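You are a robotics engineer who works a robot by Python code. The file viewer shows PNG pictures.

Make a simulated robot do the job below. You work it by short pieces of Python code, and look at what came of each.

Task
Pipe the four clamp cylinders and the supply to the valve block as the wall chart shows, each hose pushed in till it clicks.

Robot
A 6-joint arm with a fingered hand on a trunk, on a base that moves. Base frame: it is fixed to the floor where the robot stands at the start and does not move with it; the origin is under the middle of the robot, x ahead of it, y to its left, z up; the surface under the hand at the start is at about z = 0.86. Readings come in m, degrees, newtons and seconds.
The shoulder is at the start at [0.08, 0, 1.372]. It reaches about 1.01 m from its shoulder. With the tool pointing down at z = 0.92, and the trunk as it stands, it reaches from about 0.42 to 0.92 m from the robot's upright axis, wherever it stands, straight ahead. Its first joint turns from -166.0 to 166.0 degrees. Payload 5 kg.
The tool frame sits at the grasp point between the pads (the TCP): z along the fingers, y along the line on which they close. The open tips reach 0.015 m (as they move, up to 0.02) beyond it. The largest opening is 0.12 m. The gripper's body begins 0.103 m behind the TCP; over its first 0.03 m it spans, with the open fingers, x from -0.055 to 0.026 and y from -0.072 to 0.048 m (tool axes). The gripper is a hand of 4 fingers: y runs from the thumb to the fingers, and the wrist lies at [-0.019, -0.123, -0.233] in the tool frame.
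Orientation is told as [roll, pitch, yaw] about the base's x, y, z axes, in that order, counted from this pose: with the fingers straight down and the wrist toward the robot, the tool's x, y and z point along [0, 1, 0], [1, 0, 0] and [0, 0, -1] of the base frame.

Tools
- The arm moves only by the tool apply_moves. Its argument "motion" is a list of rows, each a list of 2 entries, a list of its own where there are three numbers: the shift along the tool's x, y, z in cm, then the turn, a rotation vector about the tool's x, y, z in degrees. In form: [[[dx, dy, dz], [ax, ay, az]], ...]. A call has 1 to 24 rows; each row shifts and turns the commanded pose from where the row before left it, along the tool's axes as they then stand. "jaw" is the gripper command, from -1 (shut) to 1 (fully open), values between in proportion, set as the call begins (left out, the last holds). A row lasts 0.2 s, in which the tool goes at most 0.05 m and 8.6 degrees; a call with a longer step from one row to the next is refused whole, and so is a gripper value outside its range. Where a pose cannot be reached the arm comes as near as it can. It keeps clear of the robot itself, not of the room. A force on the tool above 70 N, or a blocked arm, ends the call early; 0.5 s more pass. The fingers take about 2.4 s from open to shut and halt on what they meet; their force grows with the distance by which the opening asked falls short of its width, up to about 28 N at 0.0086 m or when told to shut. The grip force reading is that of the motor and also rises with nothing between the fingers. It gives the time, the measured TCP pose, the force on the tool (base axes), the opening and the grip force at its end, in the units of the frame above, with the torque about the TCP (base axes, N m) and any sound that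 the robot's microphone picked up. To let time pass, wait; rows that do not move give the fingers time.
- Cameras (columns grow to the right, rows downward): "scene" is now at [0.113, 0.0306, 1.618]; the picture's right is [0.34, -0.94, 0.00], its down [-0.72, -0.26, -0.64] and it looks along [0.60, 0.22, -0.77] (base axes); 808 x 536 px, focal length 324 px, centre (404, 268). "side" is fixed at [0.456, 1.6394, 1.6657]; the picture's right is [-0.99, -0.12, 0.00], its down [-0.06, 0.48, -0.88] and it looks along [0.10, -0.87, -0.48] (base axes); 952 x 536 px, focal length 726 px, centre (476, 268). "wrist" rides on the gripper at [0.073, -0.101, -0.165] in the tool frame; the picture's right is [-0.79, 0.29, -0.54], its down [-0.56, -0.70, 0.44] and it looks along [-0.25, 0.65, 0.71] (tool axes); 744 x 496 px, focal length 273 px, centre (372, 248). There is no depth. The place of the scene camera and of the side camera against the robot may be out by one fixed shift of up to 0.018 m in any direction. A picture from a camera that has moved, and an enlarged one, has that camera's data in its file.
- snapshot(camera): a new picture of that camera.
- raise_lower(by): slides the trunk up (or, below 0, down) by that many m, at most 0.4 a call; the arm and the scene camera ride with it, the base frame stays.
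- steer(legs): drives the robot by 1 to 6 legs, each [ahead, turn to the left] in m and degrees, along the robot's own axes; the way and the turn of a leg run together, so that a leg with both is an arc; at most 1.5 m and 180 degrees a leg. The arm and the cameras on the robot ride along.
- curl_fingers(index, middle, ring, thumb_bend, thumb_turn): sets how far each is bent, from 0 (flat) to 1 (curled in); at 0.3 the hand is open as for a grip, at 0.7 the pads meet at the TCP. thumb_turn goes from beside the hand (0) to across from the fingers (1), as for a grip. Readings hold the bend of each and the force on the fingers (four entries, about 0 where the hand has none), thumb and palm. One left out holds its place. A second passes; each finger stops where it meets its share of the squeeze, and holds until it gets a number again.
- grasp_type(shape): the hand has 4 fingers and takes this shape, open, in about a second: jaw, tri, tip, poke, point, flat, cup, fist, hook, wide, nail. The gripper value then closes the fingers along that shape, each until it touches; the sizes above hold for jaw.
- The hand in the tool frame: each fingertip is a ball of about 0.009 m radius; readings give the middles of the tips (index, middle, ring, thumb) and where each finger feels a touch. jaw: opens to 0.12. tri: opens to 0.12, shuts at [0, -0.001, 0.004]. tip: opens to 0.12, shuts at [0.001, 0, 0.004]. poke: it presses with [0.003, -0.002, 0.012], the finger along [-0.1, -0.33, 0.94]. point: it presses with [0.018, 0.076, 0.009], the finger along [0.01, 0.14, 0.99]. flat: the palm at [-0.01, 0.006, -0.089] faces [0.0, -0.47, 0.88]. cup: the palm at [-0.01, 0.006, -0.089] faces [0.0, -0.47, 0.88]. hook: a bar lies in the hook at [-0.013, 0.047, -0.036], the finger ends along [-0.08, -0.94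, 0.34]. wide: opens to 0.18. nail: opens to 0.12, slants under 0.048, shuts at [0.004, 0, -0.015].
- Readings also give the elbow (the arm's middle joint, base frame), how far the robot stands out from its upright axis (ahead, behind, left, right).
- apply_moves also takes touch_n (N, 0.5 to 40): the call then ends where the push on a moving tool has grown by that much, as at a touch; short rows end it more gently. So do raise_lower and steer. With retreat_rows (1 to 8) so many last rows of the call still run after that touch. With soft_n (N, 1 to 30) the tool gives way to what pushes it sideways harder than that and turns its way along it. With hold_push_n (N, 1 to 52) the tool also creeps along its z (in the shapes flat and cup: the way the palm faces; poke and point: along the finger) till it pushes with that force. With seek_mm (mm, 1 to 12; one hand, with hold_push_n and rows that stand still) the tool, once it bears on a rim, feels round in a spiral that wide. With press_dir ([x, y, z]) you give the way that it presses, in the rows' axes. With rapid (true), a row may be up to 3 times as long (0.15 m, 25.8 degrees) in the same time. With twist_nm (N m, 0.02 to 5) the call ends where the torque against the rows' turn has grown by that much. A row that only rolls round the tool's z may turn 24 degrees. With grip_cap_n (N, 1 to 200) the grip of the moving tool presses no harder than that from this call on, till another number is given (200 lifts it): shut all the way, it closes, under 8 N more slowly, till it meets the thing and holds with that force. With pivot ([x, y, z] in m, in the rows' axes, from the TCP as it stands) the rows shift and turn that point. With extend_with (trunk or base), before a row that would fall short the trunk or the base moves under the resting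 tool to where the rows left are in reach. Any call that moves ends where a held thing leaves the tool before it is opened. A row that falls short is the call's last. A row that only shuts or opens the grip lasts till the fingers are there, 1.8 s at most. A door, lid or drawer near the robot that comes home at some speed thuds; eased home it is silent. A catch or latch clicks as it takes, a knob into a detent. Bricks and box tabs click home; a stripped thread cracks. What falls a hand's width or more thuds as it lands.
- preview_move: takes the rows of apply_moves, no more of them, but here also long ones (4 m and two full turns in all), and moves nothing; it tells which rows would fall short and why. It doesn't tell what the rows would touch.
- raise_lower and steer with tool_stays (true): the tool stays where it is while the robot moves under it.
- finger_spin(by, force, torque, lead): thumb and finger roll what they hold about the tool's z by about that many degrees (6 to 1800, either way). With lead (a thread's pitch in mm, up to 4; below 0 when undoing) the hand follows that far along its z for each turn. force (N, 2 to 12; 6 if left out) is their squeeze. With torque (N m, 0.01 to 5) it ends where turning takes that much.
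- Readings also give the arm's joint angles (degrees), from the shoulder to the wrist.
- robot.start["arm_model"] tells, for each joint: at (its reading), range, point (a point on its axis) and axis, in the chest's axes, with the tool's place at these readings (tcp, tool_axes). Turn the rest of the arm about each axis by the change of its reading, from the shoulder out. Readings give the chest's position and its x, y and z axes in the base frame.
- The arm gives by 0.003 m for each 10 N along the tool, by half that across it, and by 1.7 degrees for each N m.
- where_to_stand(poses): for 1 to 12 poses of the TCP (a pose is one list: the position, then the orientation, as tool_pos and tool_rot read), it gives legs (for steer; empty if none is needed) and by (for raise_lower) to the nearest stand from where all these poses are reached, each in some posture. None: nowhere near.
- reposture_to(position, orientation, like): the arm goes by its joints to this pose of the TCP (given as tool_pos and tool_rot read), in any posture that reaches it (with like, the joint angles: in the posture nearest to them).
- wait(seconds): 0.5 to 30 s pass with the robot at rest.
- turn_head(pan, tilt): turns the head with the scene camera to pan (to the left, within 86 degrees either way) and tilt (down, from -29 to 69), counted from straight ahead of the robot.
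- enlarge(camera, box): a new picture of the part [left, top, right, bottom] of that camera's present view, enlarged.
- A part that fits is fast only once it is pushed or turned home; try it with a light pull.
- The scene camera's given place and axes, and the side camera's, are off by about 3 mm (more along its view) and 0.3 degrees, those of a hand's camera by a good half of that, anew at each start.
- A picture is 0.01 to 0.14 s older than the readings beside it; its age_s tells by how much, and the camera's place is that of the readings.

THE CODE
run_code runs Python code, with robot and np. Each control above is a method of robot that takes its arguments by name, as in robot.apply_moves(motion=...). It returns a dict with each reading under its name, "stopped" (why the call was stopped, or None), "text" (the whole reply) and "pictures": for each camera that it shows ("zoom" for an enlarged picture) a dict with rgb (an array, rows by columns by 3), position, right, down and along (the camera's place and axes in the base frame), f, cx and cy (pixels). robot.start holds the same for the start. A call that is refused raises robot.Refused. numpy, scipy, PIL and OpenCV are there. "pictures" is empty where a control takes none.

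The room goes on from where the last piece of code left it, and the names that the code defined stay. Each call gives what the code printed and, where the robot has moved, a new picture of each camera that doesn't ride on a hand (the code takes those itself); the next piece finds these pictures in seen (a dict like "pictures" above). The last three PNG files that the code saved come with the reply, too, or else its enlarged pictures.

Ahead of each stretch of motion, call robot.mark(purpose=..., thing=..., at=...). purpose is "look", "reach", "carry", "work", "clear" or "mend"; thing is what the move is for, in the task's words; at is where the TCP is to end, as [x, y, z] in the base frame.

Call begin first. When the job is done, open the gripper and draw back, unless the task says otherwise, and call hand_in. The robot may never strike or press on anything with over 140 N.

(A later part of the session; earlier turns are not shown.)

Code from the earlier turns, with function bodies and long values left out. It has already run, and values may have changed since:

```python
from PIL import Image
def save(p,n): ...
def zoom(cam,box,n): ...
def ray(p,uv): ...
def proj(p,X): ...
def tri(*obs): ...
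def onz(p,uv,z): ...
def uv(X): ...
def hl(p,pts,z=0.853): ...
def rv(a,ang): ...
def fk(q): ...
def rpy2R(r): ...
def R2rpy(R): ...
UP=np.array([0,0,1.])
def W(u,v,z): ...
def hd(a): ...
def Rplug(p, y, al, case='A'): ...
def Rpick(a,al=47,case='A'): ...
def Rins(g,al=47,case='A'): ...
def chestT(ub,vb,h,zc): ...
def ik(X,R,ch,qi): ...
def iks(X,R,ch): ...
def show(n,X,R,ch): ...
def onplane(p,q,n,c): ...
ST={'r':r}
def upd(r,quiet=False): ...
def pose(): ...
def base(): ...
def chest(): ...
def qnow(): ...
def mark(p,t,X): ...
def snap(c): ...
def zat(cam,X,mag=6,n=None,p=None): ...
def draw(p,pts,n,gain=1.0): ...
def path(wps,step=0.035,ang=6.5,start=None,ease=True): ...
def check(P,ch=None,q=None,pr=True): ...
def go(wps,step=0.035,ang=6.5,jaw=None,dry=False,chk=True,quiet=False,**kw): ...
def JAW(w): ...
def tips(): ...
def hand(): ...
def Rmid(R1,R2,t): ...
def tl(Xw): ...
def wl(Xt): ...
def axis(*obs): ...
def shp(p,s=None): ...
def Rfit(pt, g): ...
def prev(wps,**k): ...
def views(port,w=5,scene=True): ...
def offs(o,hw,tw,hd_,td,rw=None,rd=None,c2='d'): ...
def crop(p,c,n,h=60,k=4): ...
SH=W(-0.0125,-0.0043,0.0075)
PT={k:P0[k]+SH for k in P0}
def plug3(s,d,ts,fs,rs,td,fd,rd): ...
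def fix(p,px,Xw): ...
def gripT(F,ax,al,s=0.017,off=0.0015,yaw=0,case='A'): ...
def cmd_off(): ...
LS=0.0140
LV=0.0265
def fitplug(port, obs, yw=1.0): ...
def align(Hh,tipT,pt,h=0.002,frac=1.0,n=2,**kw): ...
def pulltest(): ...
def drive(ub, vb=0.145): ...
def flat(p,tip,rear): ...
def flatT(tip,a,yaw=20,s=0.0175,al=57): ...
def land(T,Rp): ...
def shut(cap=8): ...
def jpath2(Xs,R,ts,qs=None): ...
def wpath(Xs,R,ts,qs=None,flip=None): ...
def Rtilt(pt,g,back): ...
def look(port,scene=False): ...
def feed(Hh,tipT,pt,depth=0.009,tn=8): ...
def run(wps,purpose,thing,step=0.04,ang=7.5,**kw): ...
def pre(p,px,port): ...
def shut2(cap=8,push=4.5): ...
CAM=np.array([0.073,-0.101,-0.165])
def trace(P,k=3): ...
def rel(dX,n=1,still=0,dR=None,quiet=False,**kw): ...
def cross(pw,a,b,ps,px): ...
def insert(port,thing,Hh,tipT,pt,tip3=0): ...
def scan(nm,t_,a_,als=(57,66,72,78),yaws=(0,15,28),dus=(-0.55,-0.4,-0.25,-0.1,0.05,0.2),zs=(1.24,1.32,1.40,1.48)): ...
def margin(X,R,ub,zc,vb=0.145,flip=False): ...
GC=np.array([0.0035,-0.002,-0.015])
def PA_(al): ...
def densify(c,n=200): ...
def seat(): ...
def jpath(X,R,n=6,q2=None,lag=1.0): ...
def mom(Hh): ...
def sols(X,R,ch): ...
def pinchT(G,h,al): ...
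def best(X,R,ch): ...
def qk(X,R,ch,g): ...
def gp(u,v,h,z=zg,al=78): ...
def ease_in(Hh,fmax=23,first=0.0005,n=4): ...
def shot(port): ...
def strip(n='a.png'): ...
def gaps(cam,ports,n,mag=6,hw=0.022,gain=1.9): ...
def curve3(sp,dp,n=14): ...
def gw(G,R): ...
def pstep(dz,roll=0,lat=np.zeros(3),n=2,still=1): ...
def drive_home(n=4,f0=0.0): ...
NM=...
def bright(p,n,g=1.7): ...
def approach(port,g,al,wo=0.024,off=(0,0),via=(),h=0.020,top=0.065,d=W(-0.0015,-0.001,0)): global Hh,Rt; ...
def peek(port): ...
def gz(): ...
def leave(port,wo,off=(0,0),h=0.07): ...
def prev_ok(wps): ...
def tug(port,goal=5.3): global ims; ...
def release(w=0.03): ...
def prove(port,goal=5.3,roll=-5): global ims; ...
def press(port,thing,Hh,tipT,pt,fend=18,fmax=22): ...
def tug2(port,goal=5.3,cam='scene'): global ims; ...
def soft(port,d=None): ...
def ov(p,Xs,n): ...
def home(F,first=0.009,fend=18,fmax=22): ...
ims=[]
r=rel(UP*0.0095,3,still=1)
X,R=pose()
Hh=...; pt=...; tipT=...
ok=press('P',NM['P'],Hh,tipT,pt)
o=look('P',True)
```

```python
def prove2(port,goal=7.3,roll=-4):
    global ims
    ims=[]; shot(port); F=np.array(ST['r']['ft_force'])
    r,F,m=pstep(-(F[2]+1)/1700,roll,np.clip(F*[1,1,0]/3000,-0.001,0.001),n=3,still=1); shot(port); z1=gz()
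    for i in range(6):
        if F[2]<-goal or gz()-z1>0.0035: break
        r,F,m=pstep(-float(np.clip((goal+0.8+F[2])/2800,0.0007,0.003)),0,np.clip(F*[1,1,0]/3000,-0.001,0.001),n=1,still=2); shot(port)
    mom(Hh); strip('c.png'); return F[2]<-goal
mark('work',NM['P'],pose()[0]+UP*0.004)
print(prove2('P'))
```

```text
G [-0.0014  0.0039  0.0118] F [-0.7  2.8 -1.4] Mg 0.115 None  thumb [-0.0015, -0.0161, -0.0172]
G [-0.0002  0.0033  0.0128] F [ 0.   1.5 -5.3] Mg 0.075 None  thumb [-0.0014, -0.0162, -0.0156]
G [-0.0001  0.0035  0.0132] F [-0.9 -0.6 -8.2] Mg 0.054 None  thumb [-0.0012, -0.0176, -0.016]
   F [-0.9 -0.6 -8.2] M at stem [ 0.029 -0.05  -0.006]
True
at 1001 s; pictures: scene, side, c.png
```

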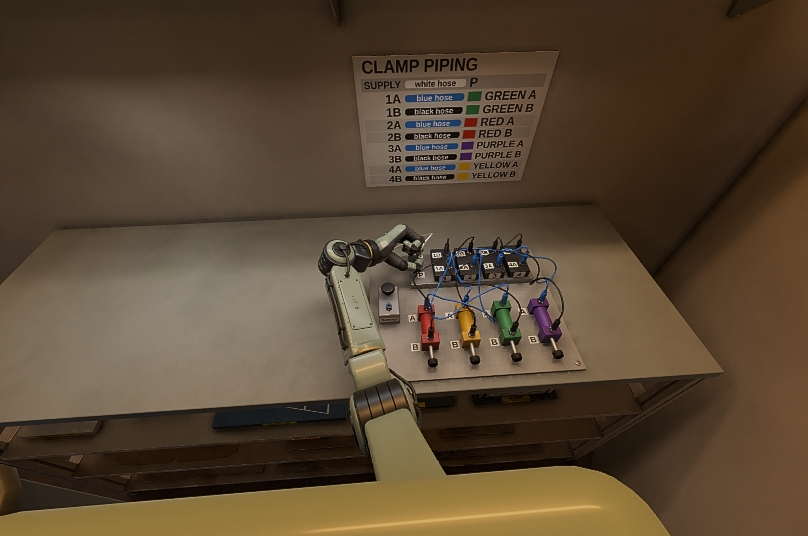

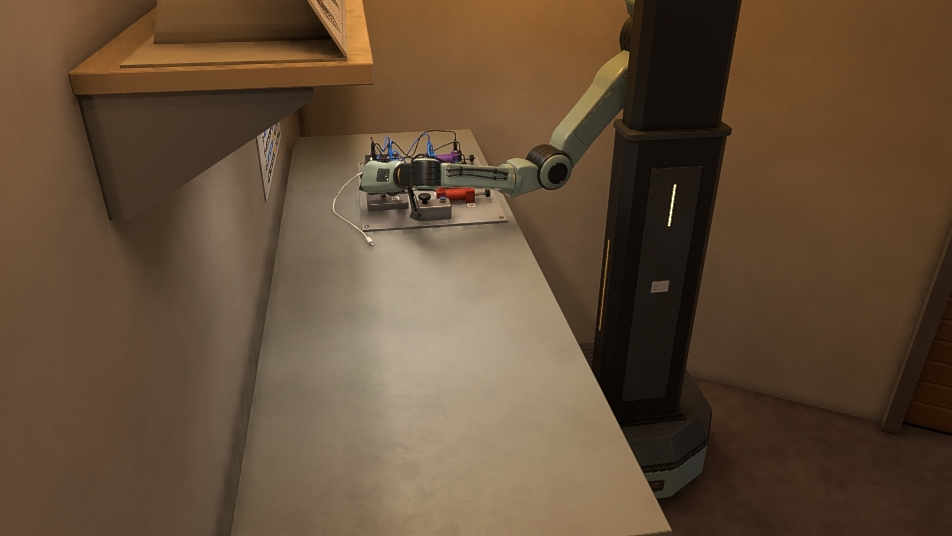

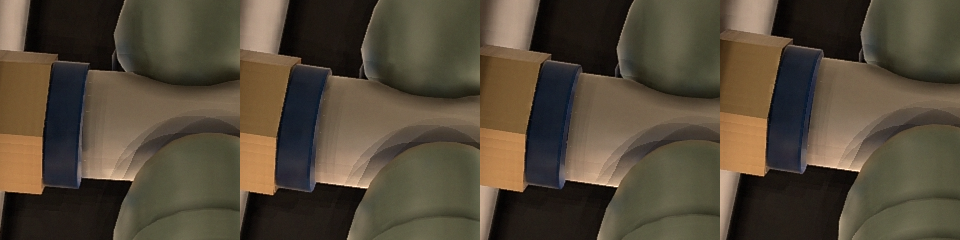

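```python
X,R=pose(); fw=np.cross(R[:,1],UP); fw/=np.linalg.norm(fw)
mark('clear',NM['P'],X-fw*0.015+UP*0.09); release(0.024)
X,R=pose(); G=X+R@GC; g=-46; Rt=Rfit(PA_(50),g)
via=[gw(G-fw*0.012+UP*0.012,R),gw(G-fw*0.018+UP*0.055,Rmid(R,Rt,0.2)),gw(G-fw*0.005+UP*0.10,Rmid(R,Rt,0.6))]
o_=uv(-hd(g)*0.012)[:2]
w=approach('1A',g,50,0.024,off=o_,via=via,h=0.019,top=0.07,d=W(0.0005,-0.0008,-0.0009))
s_=zat('scene',W(0.45,0.80,0.95),6); bright(s_,'b.png')
```

```text
opened 0.0281 [0.1, 0.8, -0.3] 1002.3
rows 11 maxerr 0.0000 maxstep [4. 5. 5. 1. 6. 4.] qmin [-107.   38.   47.  -67. -107.    9.] qmax [-97.  57.  65. -60. -79.  23.] end [ -97.   53.   48.  -60. -103.   23.] elbow min z 1.00 end elbow [0.29 0.49 1.08]
t 1007.7 uv [0.4535 0.797  0.9376] F [1.0, 2.1, 2.0] T [-0.02, 0.0, -0.01] open 0.0253 grip 0.1 ff [0.0, 0.1, 0.0, 0.0, 0.0, 0.1] q [-97.4, 52.8, 0.0, 47.1, -60.4, -102.9, 23.0] base [0.261 0.145 0.131 1.296] STOP: None []
G-hole [0.0003 0.0025 0.0196]
   F [-1.7  1.5  2. ] M at stem [-0.043 -0.071 -0.003]
at 1008 s; pictures: scene, side, a.png, b.png
```

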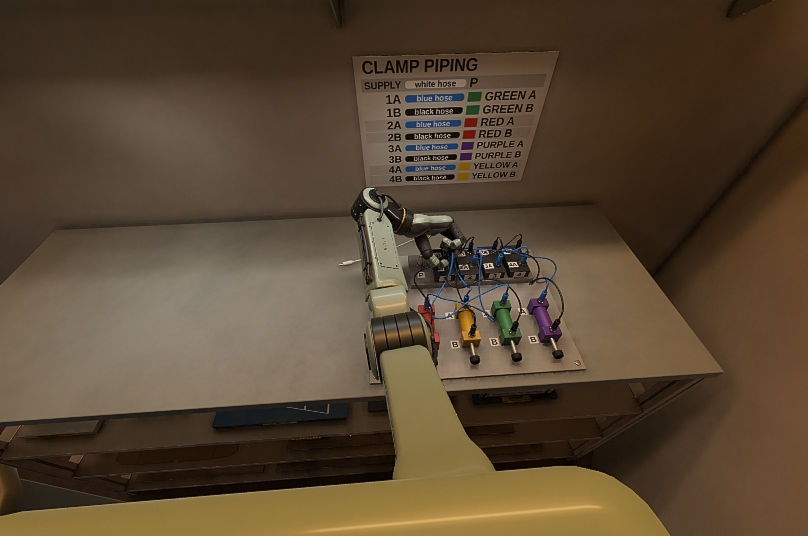

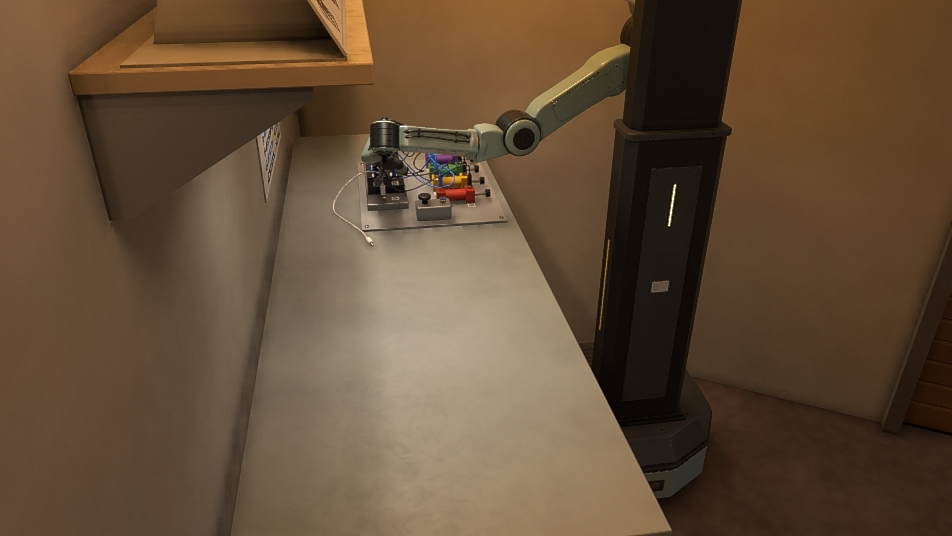

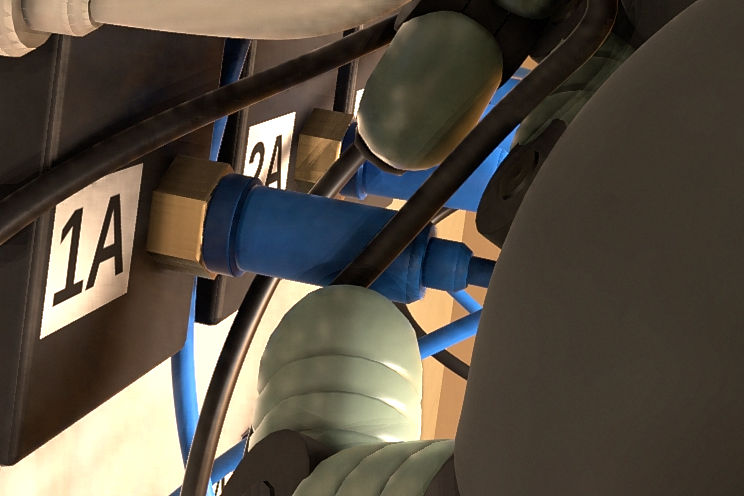

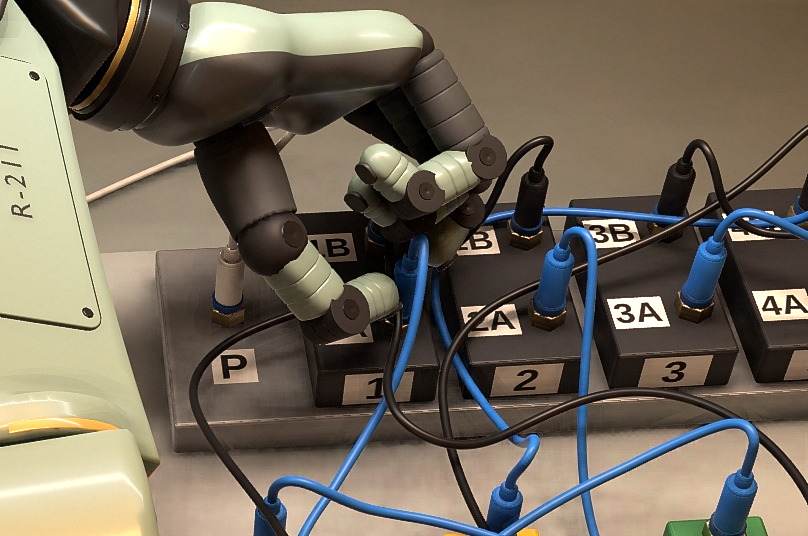

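```python
mark('work',NM['1A'],pose()[0]+UP*0.003)
rel(W(-0.0008,-0.002,0.003),1,quiet=True)
ok=soft('1A'); mom(Hh)
w_=zat('wrist',PT['1A']+UP*0.018,5); bright(w_,'a.png')
s_=zat('scene',W(0.45,0.80,0.95),6); bright(s_,'b.png')
```

```text
tips [0.0046, 0.0118, -0.0136] [0.0019, -0.0166, -0.0171] touch [[0.005, 0.0051, -0.014], None, None, None] bend [0.74, 0.98, 1.0, 0.48, 1.0]
gap 0.0284
   F [-0.4  1.9  2.4] M at stem [-0.048 -0.005 -0.013]
at 1010 s; pictures: scene, side, a.png, b.png
```

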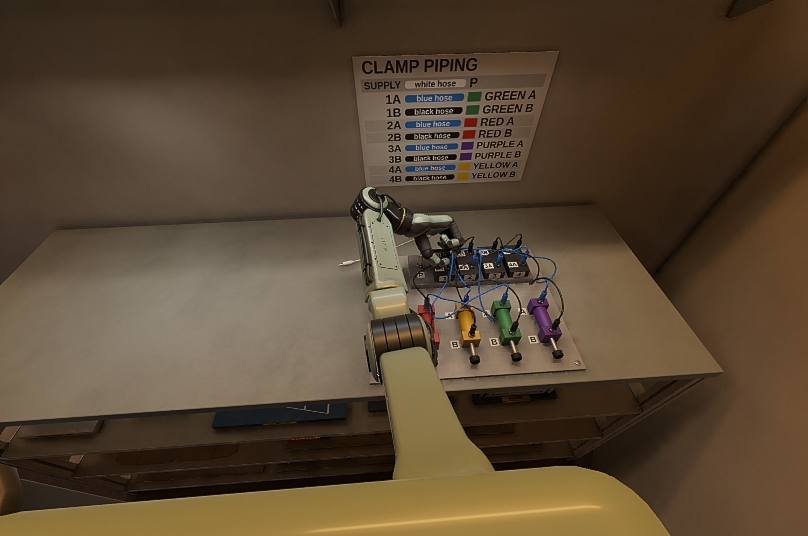

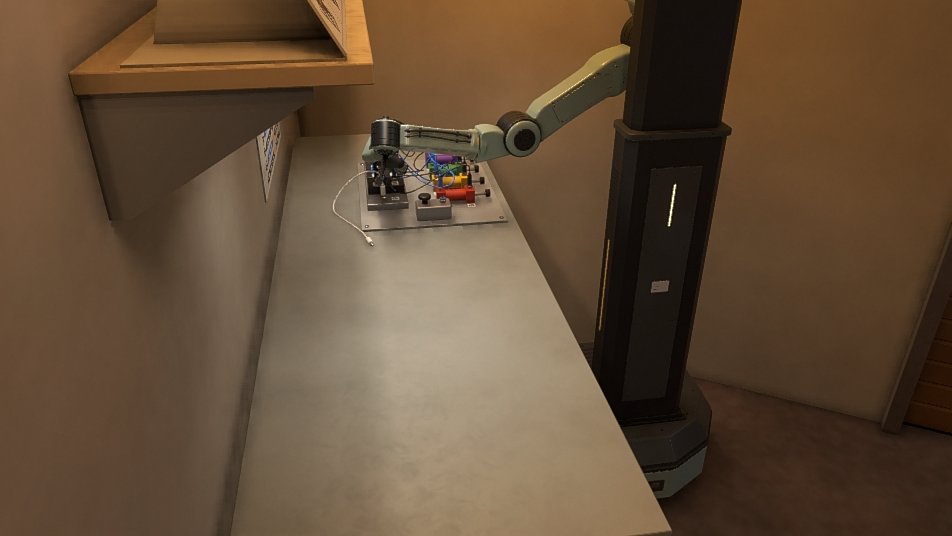

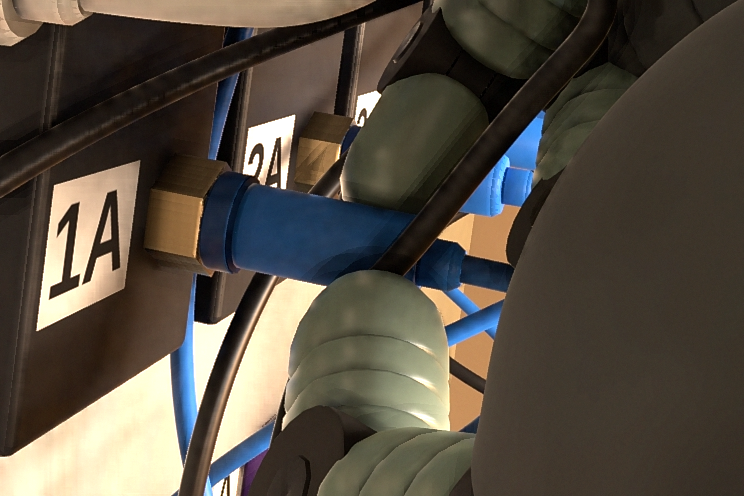

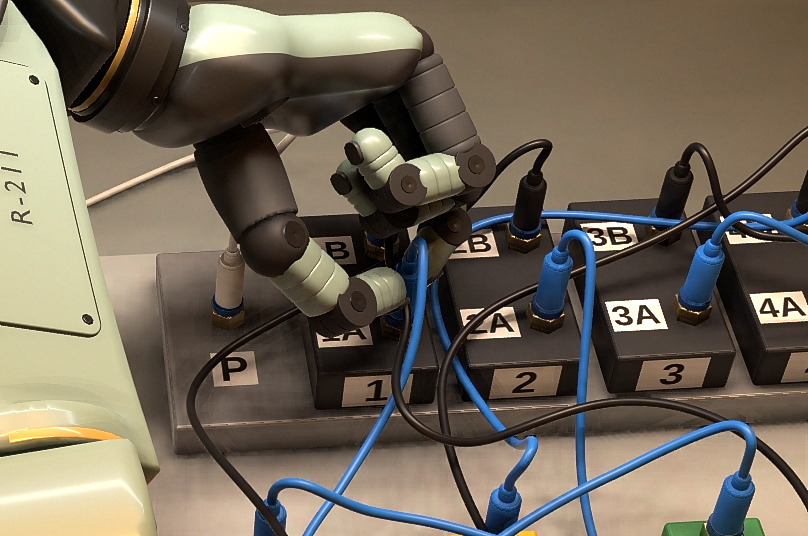

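```python
mark('mend',NM['1A'],pose()[0]-UP*0.009)
rel([0,0,0],1,jaw=JAW(0.017),quiet=True); hand()
rel(W(0,0,-0.009),3,touch_n=7); 
w_=zat('wrist',PT['1A']+UP*0.018,5); bright(w_,'c.png')
ok=soft('1A'); mom(Hh); X,R=pose(); print('G',uv(X+R@GC-Hh))
w_=zat('wrist',PT['1A']+UP*0.018,5); bright(w_,'a.png')
s_=zat('scene',W(0.45,0.80,0.95),6); bright(s_,'b.png')
```

```text
tips [0.0049, 0.0171, -0.0146] [0.0029, -0.0205, -0.0171] touch None bend [0.72, 0.93, 0.95, 0.48, 1.0]
t 1012.3 uv [0.4528 0.7951 0.9328] F [0.7, 2.4, 4.8] T [0.05, 0.03, -0.01] open 0.0177 grip 0.0 ff [0.1, 0.1, 0.0, 0.0, 0.0, 0.0] q [-97.5, 52.7, 0.0, 46.7, -60.4, -102.7, 23.5] base [0.261 0.145 0.131 1.295] STOP: None []
tips [0.0049, 0.0112, -0.015] [0.002, -0.0167, -0.0173] touch [[0.0051, 0.0046, -0.0133], None, None, [0.0018, -0.0073, -0.0163]] bend [0.75, 0.99, 1.0, 0.48, 1.0]
gap 0.0279
   F [-2.2  1.7  3.3] M at stem [-0.045 -0.044 -0.041]
G [-0.0001 -0.0003  0.0156]
at 1014 s; pictures: scene, side, c.png, a.png, b.png
```

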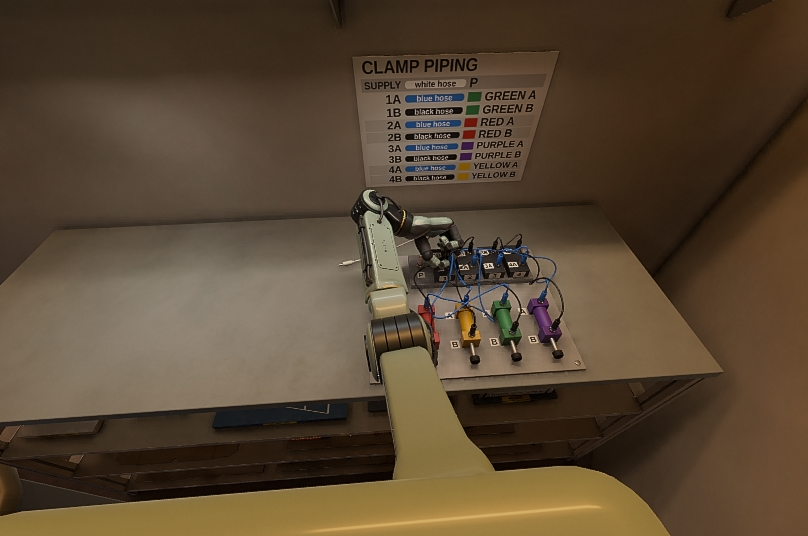

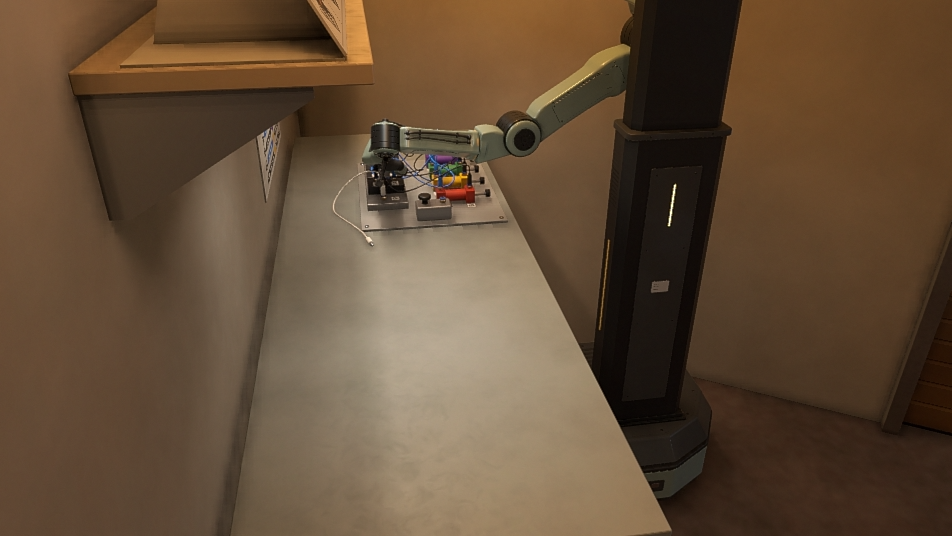

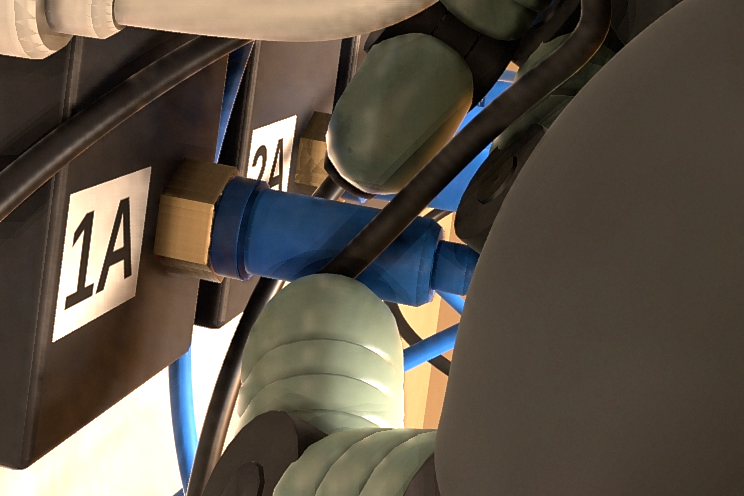

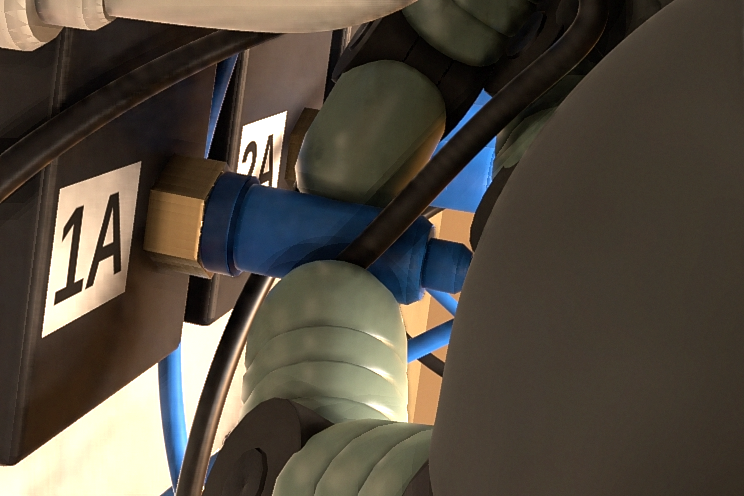

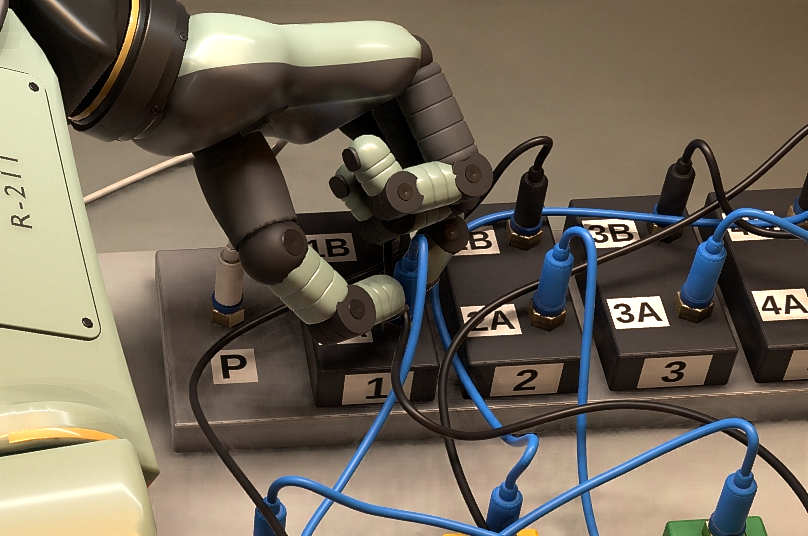

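```python
def tug3(port,goal=7.0,cap=200,cam='wrist'):
    global ims
    mark('work',NM[port],pose()[0]+UP*0.002); ims=[]
    def sh():
        if cam=='wrist': return shot(port)
        C=PT[port]+UP*0.004-SH; p=zat(cam,C,6); c=proj(p,C).astype(int)
        ims.append(Image.fromarray(p['rgb'].astype(np.uint8)).crop((c[0]-40,c[1]-40,c[0]+40,c[1]+40)).resize((240,240),Image.BICUBIC).point(lambda a:min(255,a*1.8)))
    r=rel([0,0,0],1,jaw=-1.0,grip_cap_n=cap,quiet=True); hand(); F,M=mom(Hh); sh(); z1=gz()
    if r['opening']<0.002: print('BAD GRIP'); strip('c.png'); return None
    for i in range(5):
        dz=float(np.clip((goal+0.8+F[2])/2900,0.0007,0.003))
        r,F,m=pstep(-dz,0,np.clip(F*[1,1,0]/3500,-0.001,0.001),n=1,still=2); sh()
        if F[2]<-goal or gz()-z1>0.0035: break
    mom(Hh); print('rise %.4f'%(gz()-z1)); strip('c.png'); return F[2]<-goal
print(tug3('1A',6.8,15))
w_=zat('wrist',PT['1A']+UP*0.018,5); bright(w_,'a.png')
```

```text
tips [0.0062, 0.0104, -0.0157] [0.0022, -0.0161, -0.0177] touch [[0.0061, 0.005, -0.0131], None, None, [0.0011, -0.0071, -0.0168]] bend [0.75, 1.0, 1.0, 0.48, 1.0]
   F [-2.2  0.3  4.6] M at stem [-0.047 -0.046 -0.086]
G [-0.0012 -0.0003  0.0162] F [-2.8  0.4  0.6] Mg -0.037 None  thumb [0.0024, -0.0143, -0.0181]
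G [-0.0016 -0.0006  0.0177] F [-0.7  1.2 -2.1] Mg -0.040 None  thumb [0.0009, -0.0152, -0.0183]
G [-0.0018  0.0002  0.0204] F [-1.6  2.8 -2.5] Mg -0.036 None  thumb [0.0008, -0.0151, -0.017]
   F [-1.6  2.8 -2.5] M at stem [-0.095 -0.017 -0.037]
rise 0.0045
False
at 1017 s; pictures: scene, side, c.png, a.png
```

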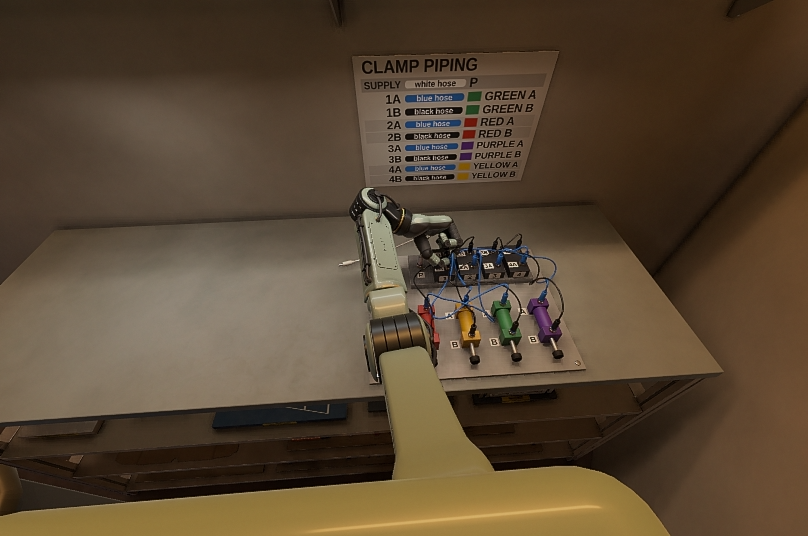

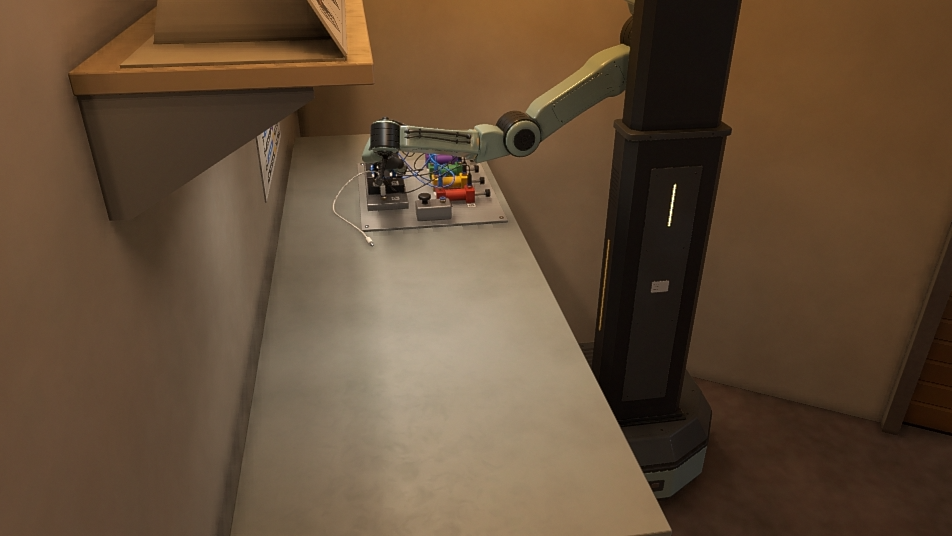

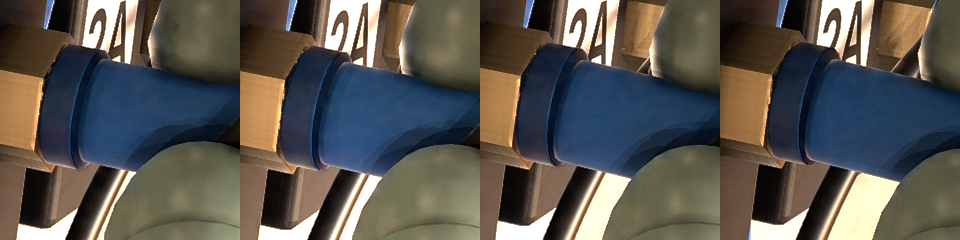

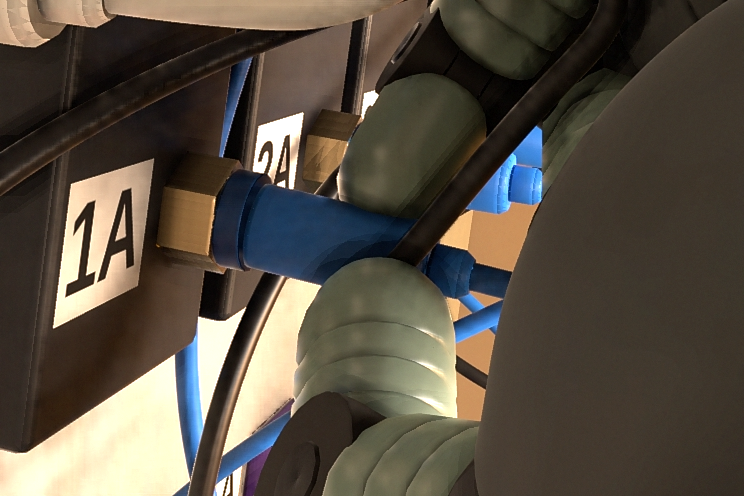

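```python
print(tug3('1A',6.5,200))
w_=zat('wrist',PT['1A']+UP*0.018,5); bright(w_,'a.png')
```

```text
tips [0.0056, 0.0108, -0.0131] [0.0017, -0.0138, -0.018] touch [[0.0069, 0.0052, -0.0092], None, None, [-0.0005, -0.0065, -0.0149]] bend [0.74, 1.0, 1.0, 0.48, 1.0]
   F [-1.   2.8  0.9] M at stem [-0.049 -0.133 -0.035]
G [-0.0028  0.0009  0.0214] F [-1.9  0.6 -3. ] Mg 0.020 None  thumb [-0.0002, -0.0144, -0.018]
G [-0.0033 -0.0001  0.0252] F [0.8 1.6 0.7] Mg 0.036 None  thumb [-0.0008, -0.0134, -0.0168]
G [-0.001   0.0031  0.0291] F [1.  1.5 1.8] Mg 0.094 None  thumb [0.0003, -0.0143, -0.0165]
   F [1.  1.5 1.8] M at stem [-0.02  -0.074  0.05 ]
rise 0.0073
False
at 1020 s; pictures: scene, side, c.png, a.png
```

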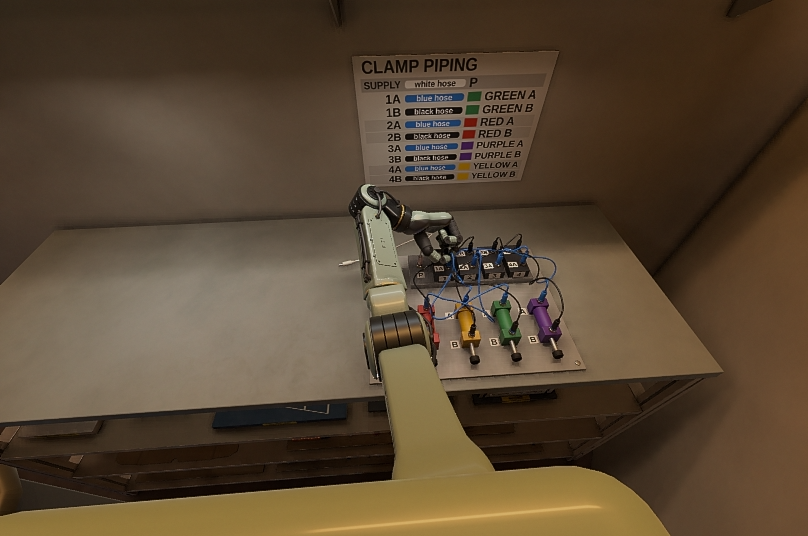

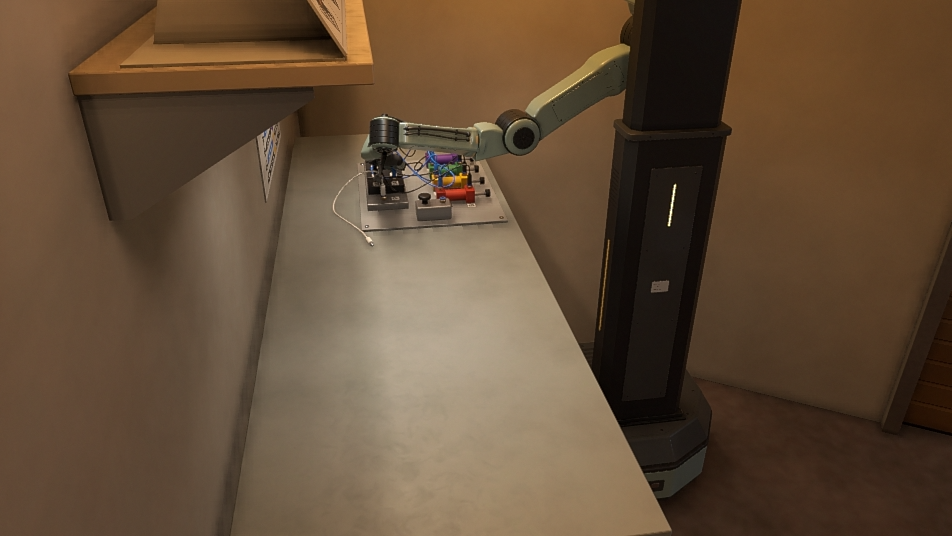

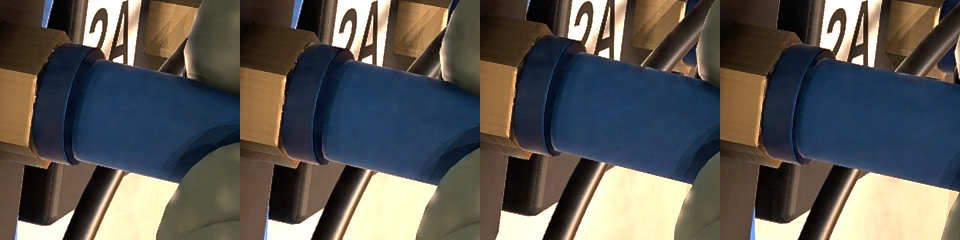

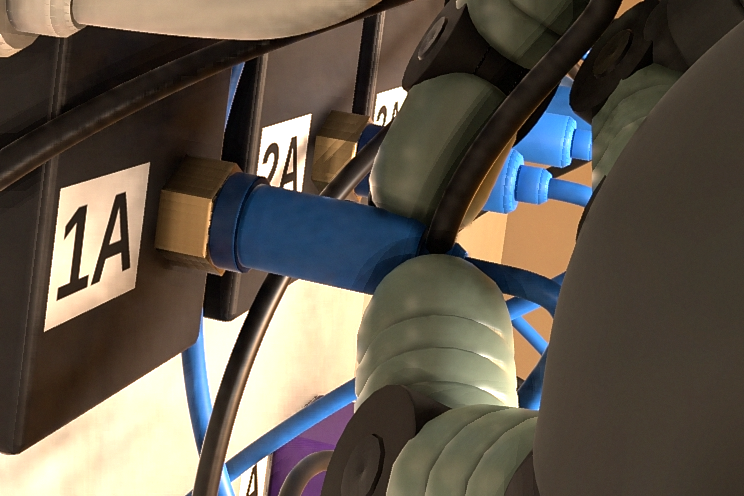

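```python
X,R=pose(); mark('clear',NM['1A'],X+UP*0.07); release(0.03)
X,R=pose(); G=X+R@GC
via=[gw(G+UP*0.012,R),gw(G+UP*0.068,R)]
g=-36; o_=uv(hd(g-90)*0.003)[:2]
w=approach('2B',g,49,0.026,off=o_,via=via,h=0.0205,top=0.074,d=W(0.0008,-0.0008,-0.0009))
s_=zat('scene',W(0.50,0.81,0.95),6); bright(s_,'b.png')
```

```text
opened 0.0314 [0.2, 0.5, 0.1] 1021.4
rows 9 maxerr 0.0000 maxstep [3. 2. 4. 2. 7. 4.] qmin [ -98.   53.   43.  -63. -108.    8.] qmax [-92.  57.  55. -58. -89.  22.] end [-92.  55.  43. -58. -89.  17.] elbow min z 1.08 end elbow [0.33 0.5  1.1 ]
t 1024.9 uv [0.5216 0.8478 0.9417] F [0.7, 0.0, -0.3] T [-0.01, -0.03, 0.0] open 0.0252 grip 0.0 ff [0.0, 0.0, 0.0, 0.0, 0.1, 0.0] q [-91.8, 55.1, 0.0, 43.8, -57.8, -88.7, 16.5] base [0.261 0.145 0.131 1.296] STOP: None []
G-hole [0.0016 0.0009 0.0228]
   F [ 0.2  0.7 -0.3] M at stem [ 0.015 -0.01   0.01 ]
at 1025 s; pictures: scene, side, a.png, b.png
```

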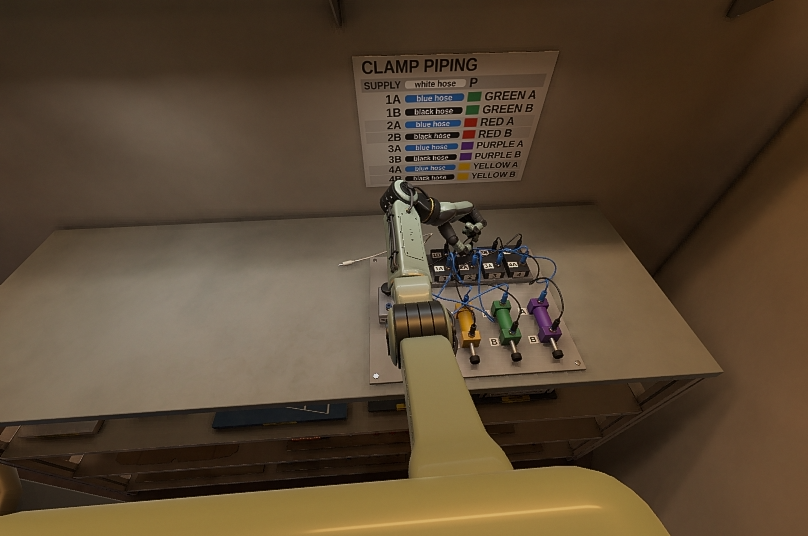

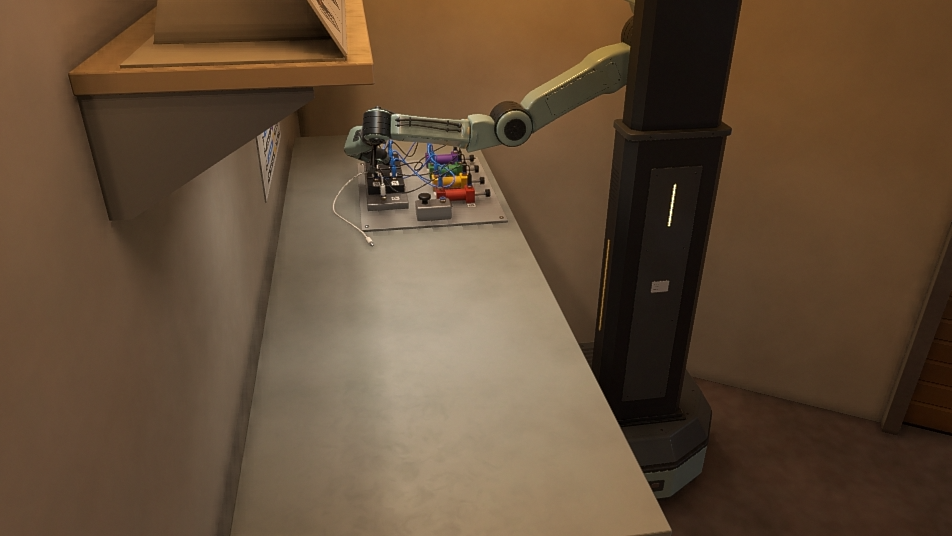

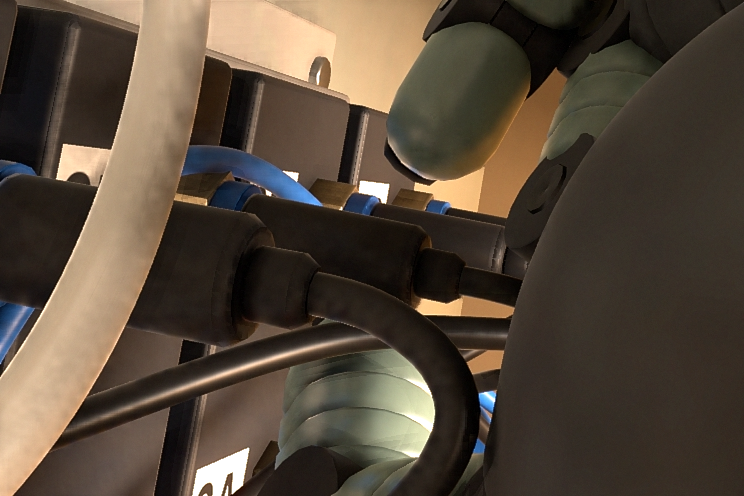

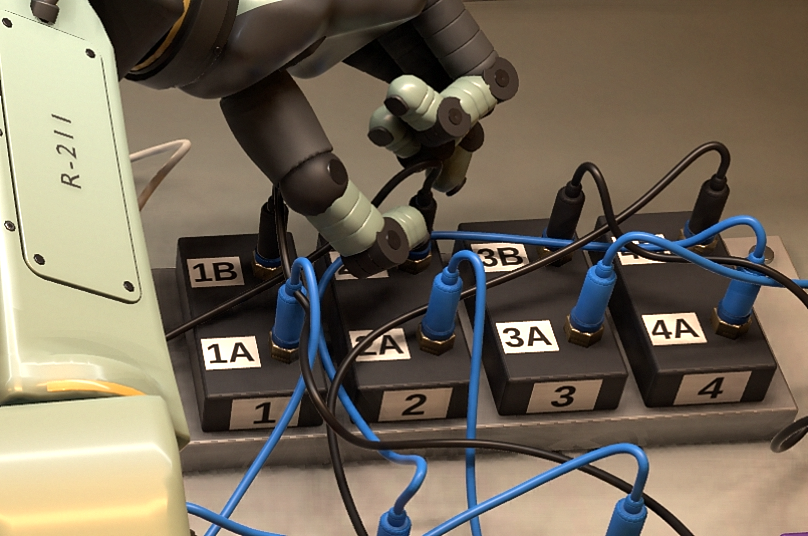

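```python
if soft('2B',W(-0.001,-0.001,-0.003)): print(tug3('2B',7.2,200))
w_=zat('wrist',PT['2B']+UP*0.018,5); bright(w_,'a.png')
s_=zat('scene',W(0.15,0.87,0.866)-SH,6); bright(s_,'b.png')
```

```text
tips [0.0051, 0.0092, -0.0154] [0.0024, -0.0188, -0.0172] touch [[0.0045, 0.0022, -0.0137], None, None, [0.0014, -0.0099, -0.0177]] bend [0.75, 0.95, 0.97, 0.48, 1.0]
gap 0.028
at 1026 s; pictures: scene, side, a.png, b.png
```

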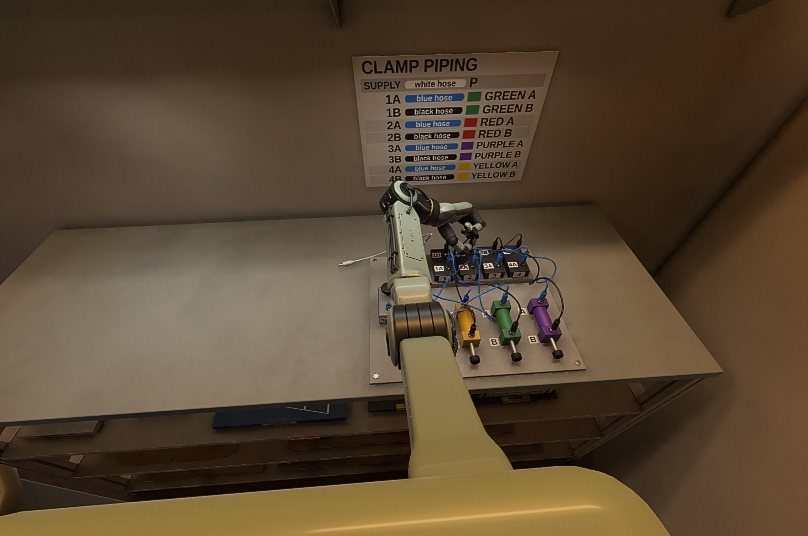

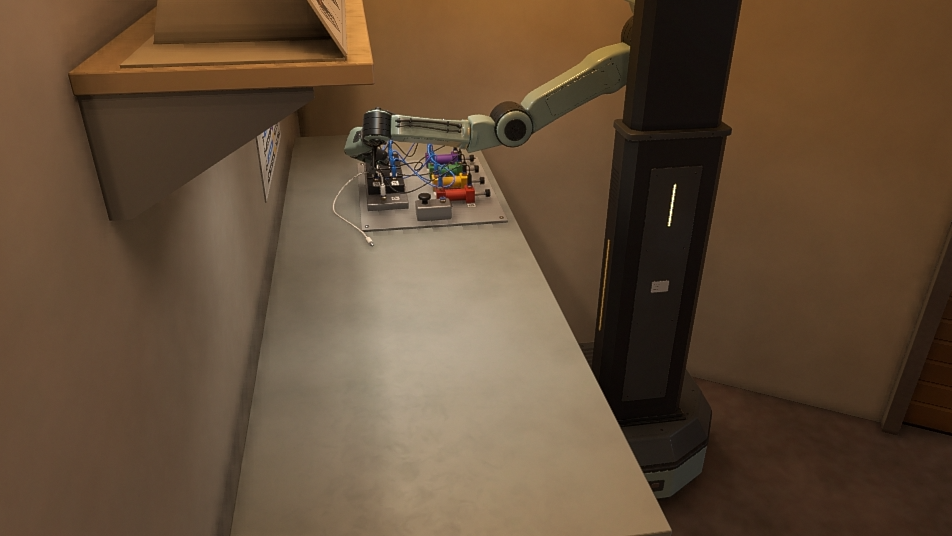

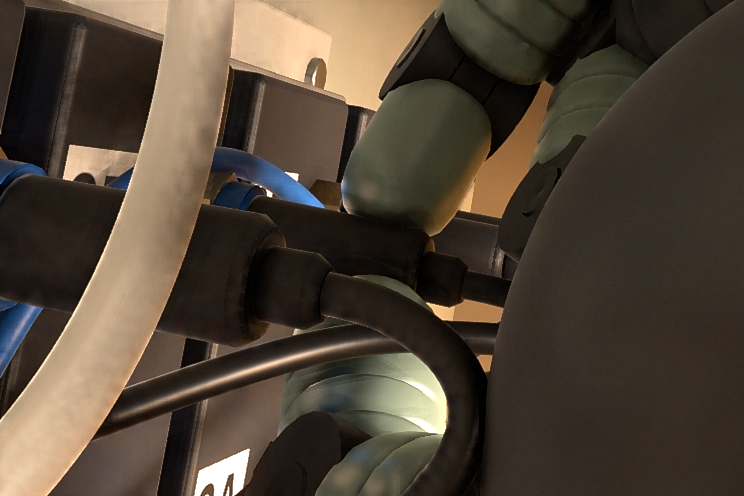

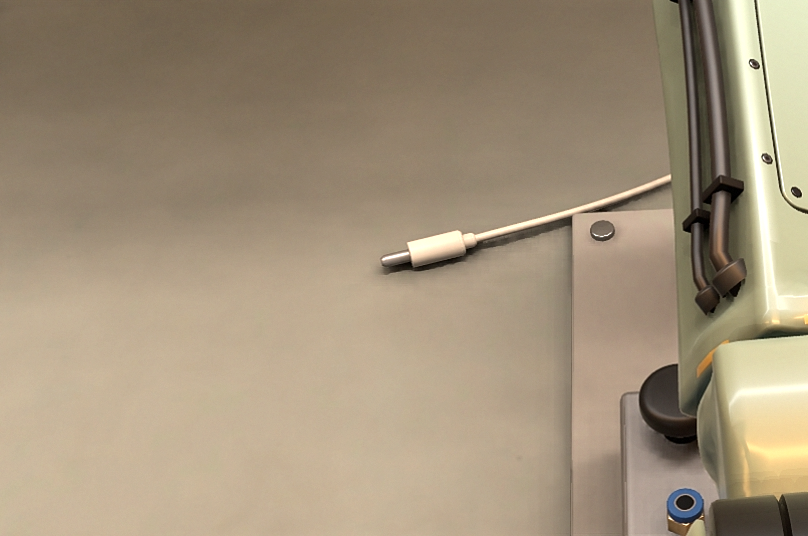

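```python
print(tug3('2B',7.2,200))
d_=zat('side',W(0.16,0.88,0.866)-SH,6); bright(d_,'b.png')
tL,aL=flat(shp(s_),(381,261),(464,242))
```

```text
tips [0.005, 0.0082, -0.0145] [0.0027, -0.0157, -0.0172] touch [[0.0049, 0.0029, -0.0125], None, None, [0.0031, -0.0084, -0.017]] bend [0.75, 0.99, 1.0, 0.48, 1.0]
   F [0.7 3.1 0.1] M at stem [ 0.002 -0.047  0.06 ]
G [0.0018 0.0017 0.0205] F [ 0.4  1.9 -6.5] Mg 0.096 None  thumb [0.0027, -0.0157, -0.0172]
G [0.0019 0.0017 0.0206] F [-0.7  0.1 -6.9] Mg 0.030 None  thumb [0.0027, -0.0157, -0.0172]
G [0.0012 0.0021 0.0209] F [-0.5  1.8 -8.6] Mg 0.073 None  thumb [0.0027, -0.0157, -0.0172]
   F [-0.5  1.8 -8.6] M at stem [ 0.007 -0.03  -0.018]
rise 0.0007
True
tip [0.1384 0.8745 0.8665] len 0.0402 dir 194.2
at 1029 s; pictures: scene, side, c.png, b.png
```

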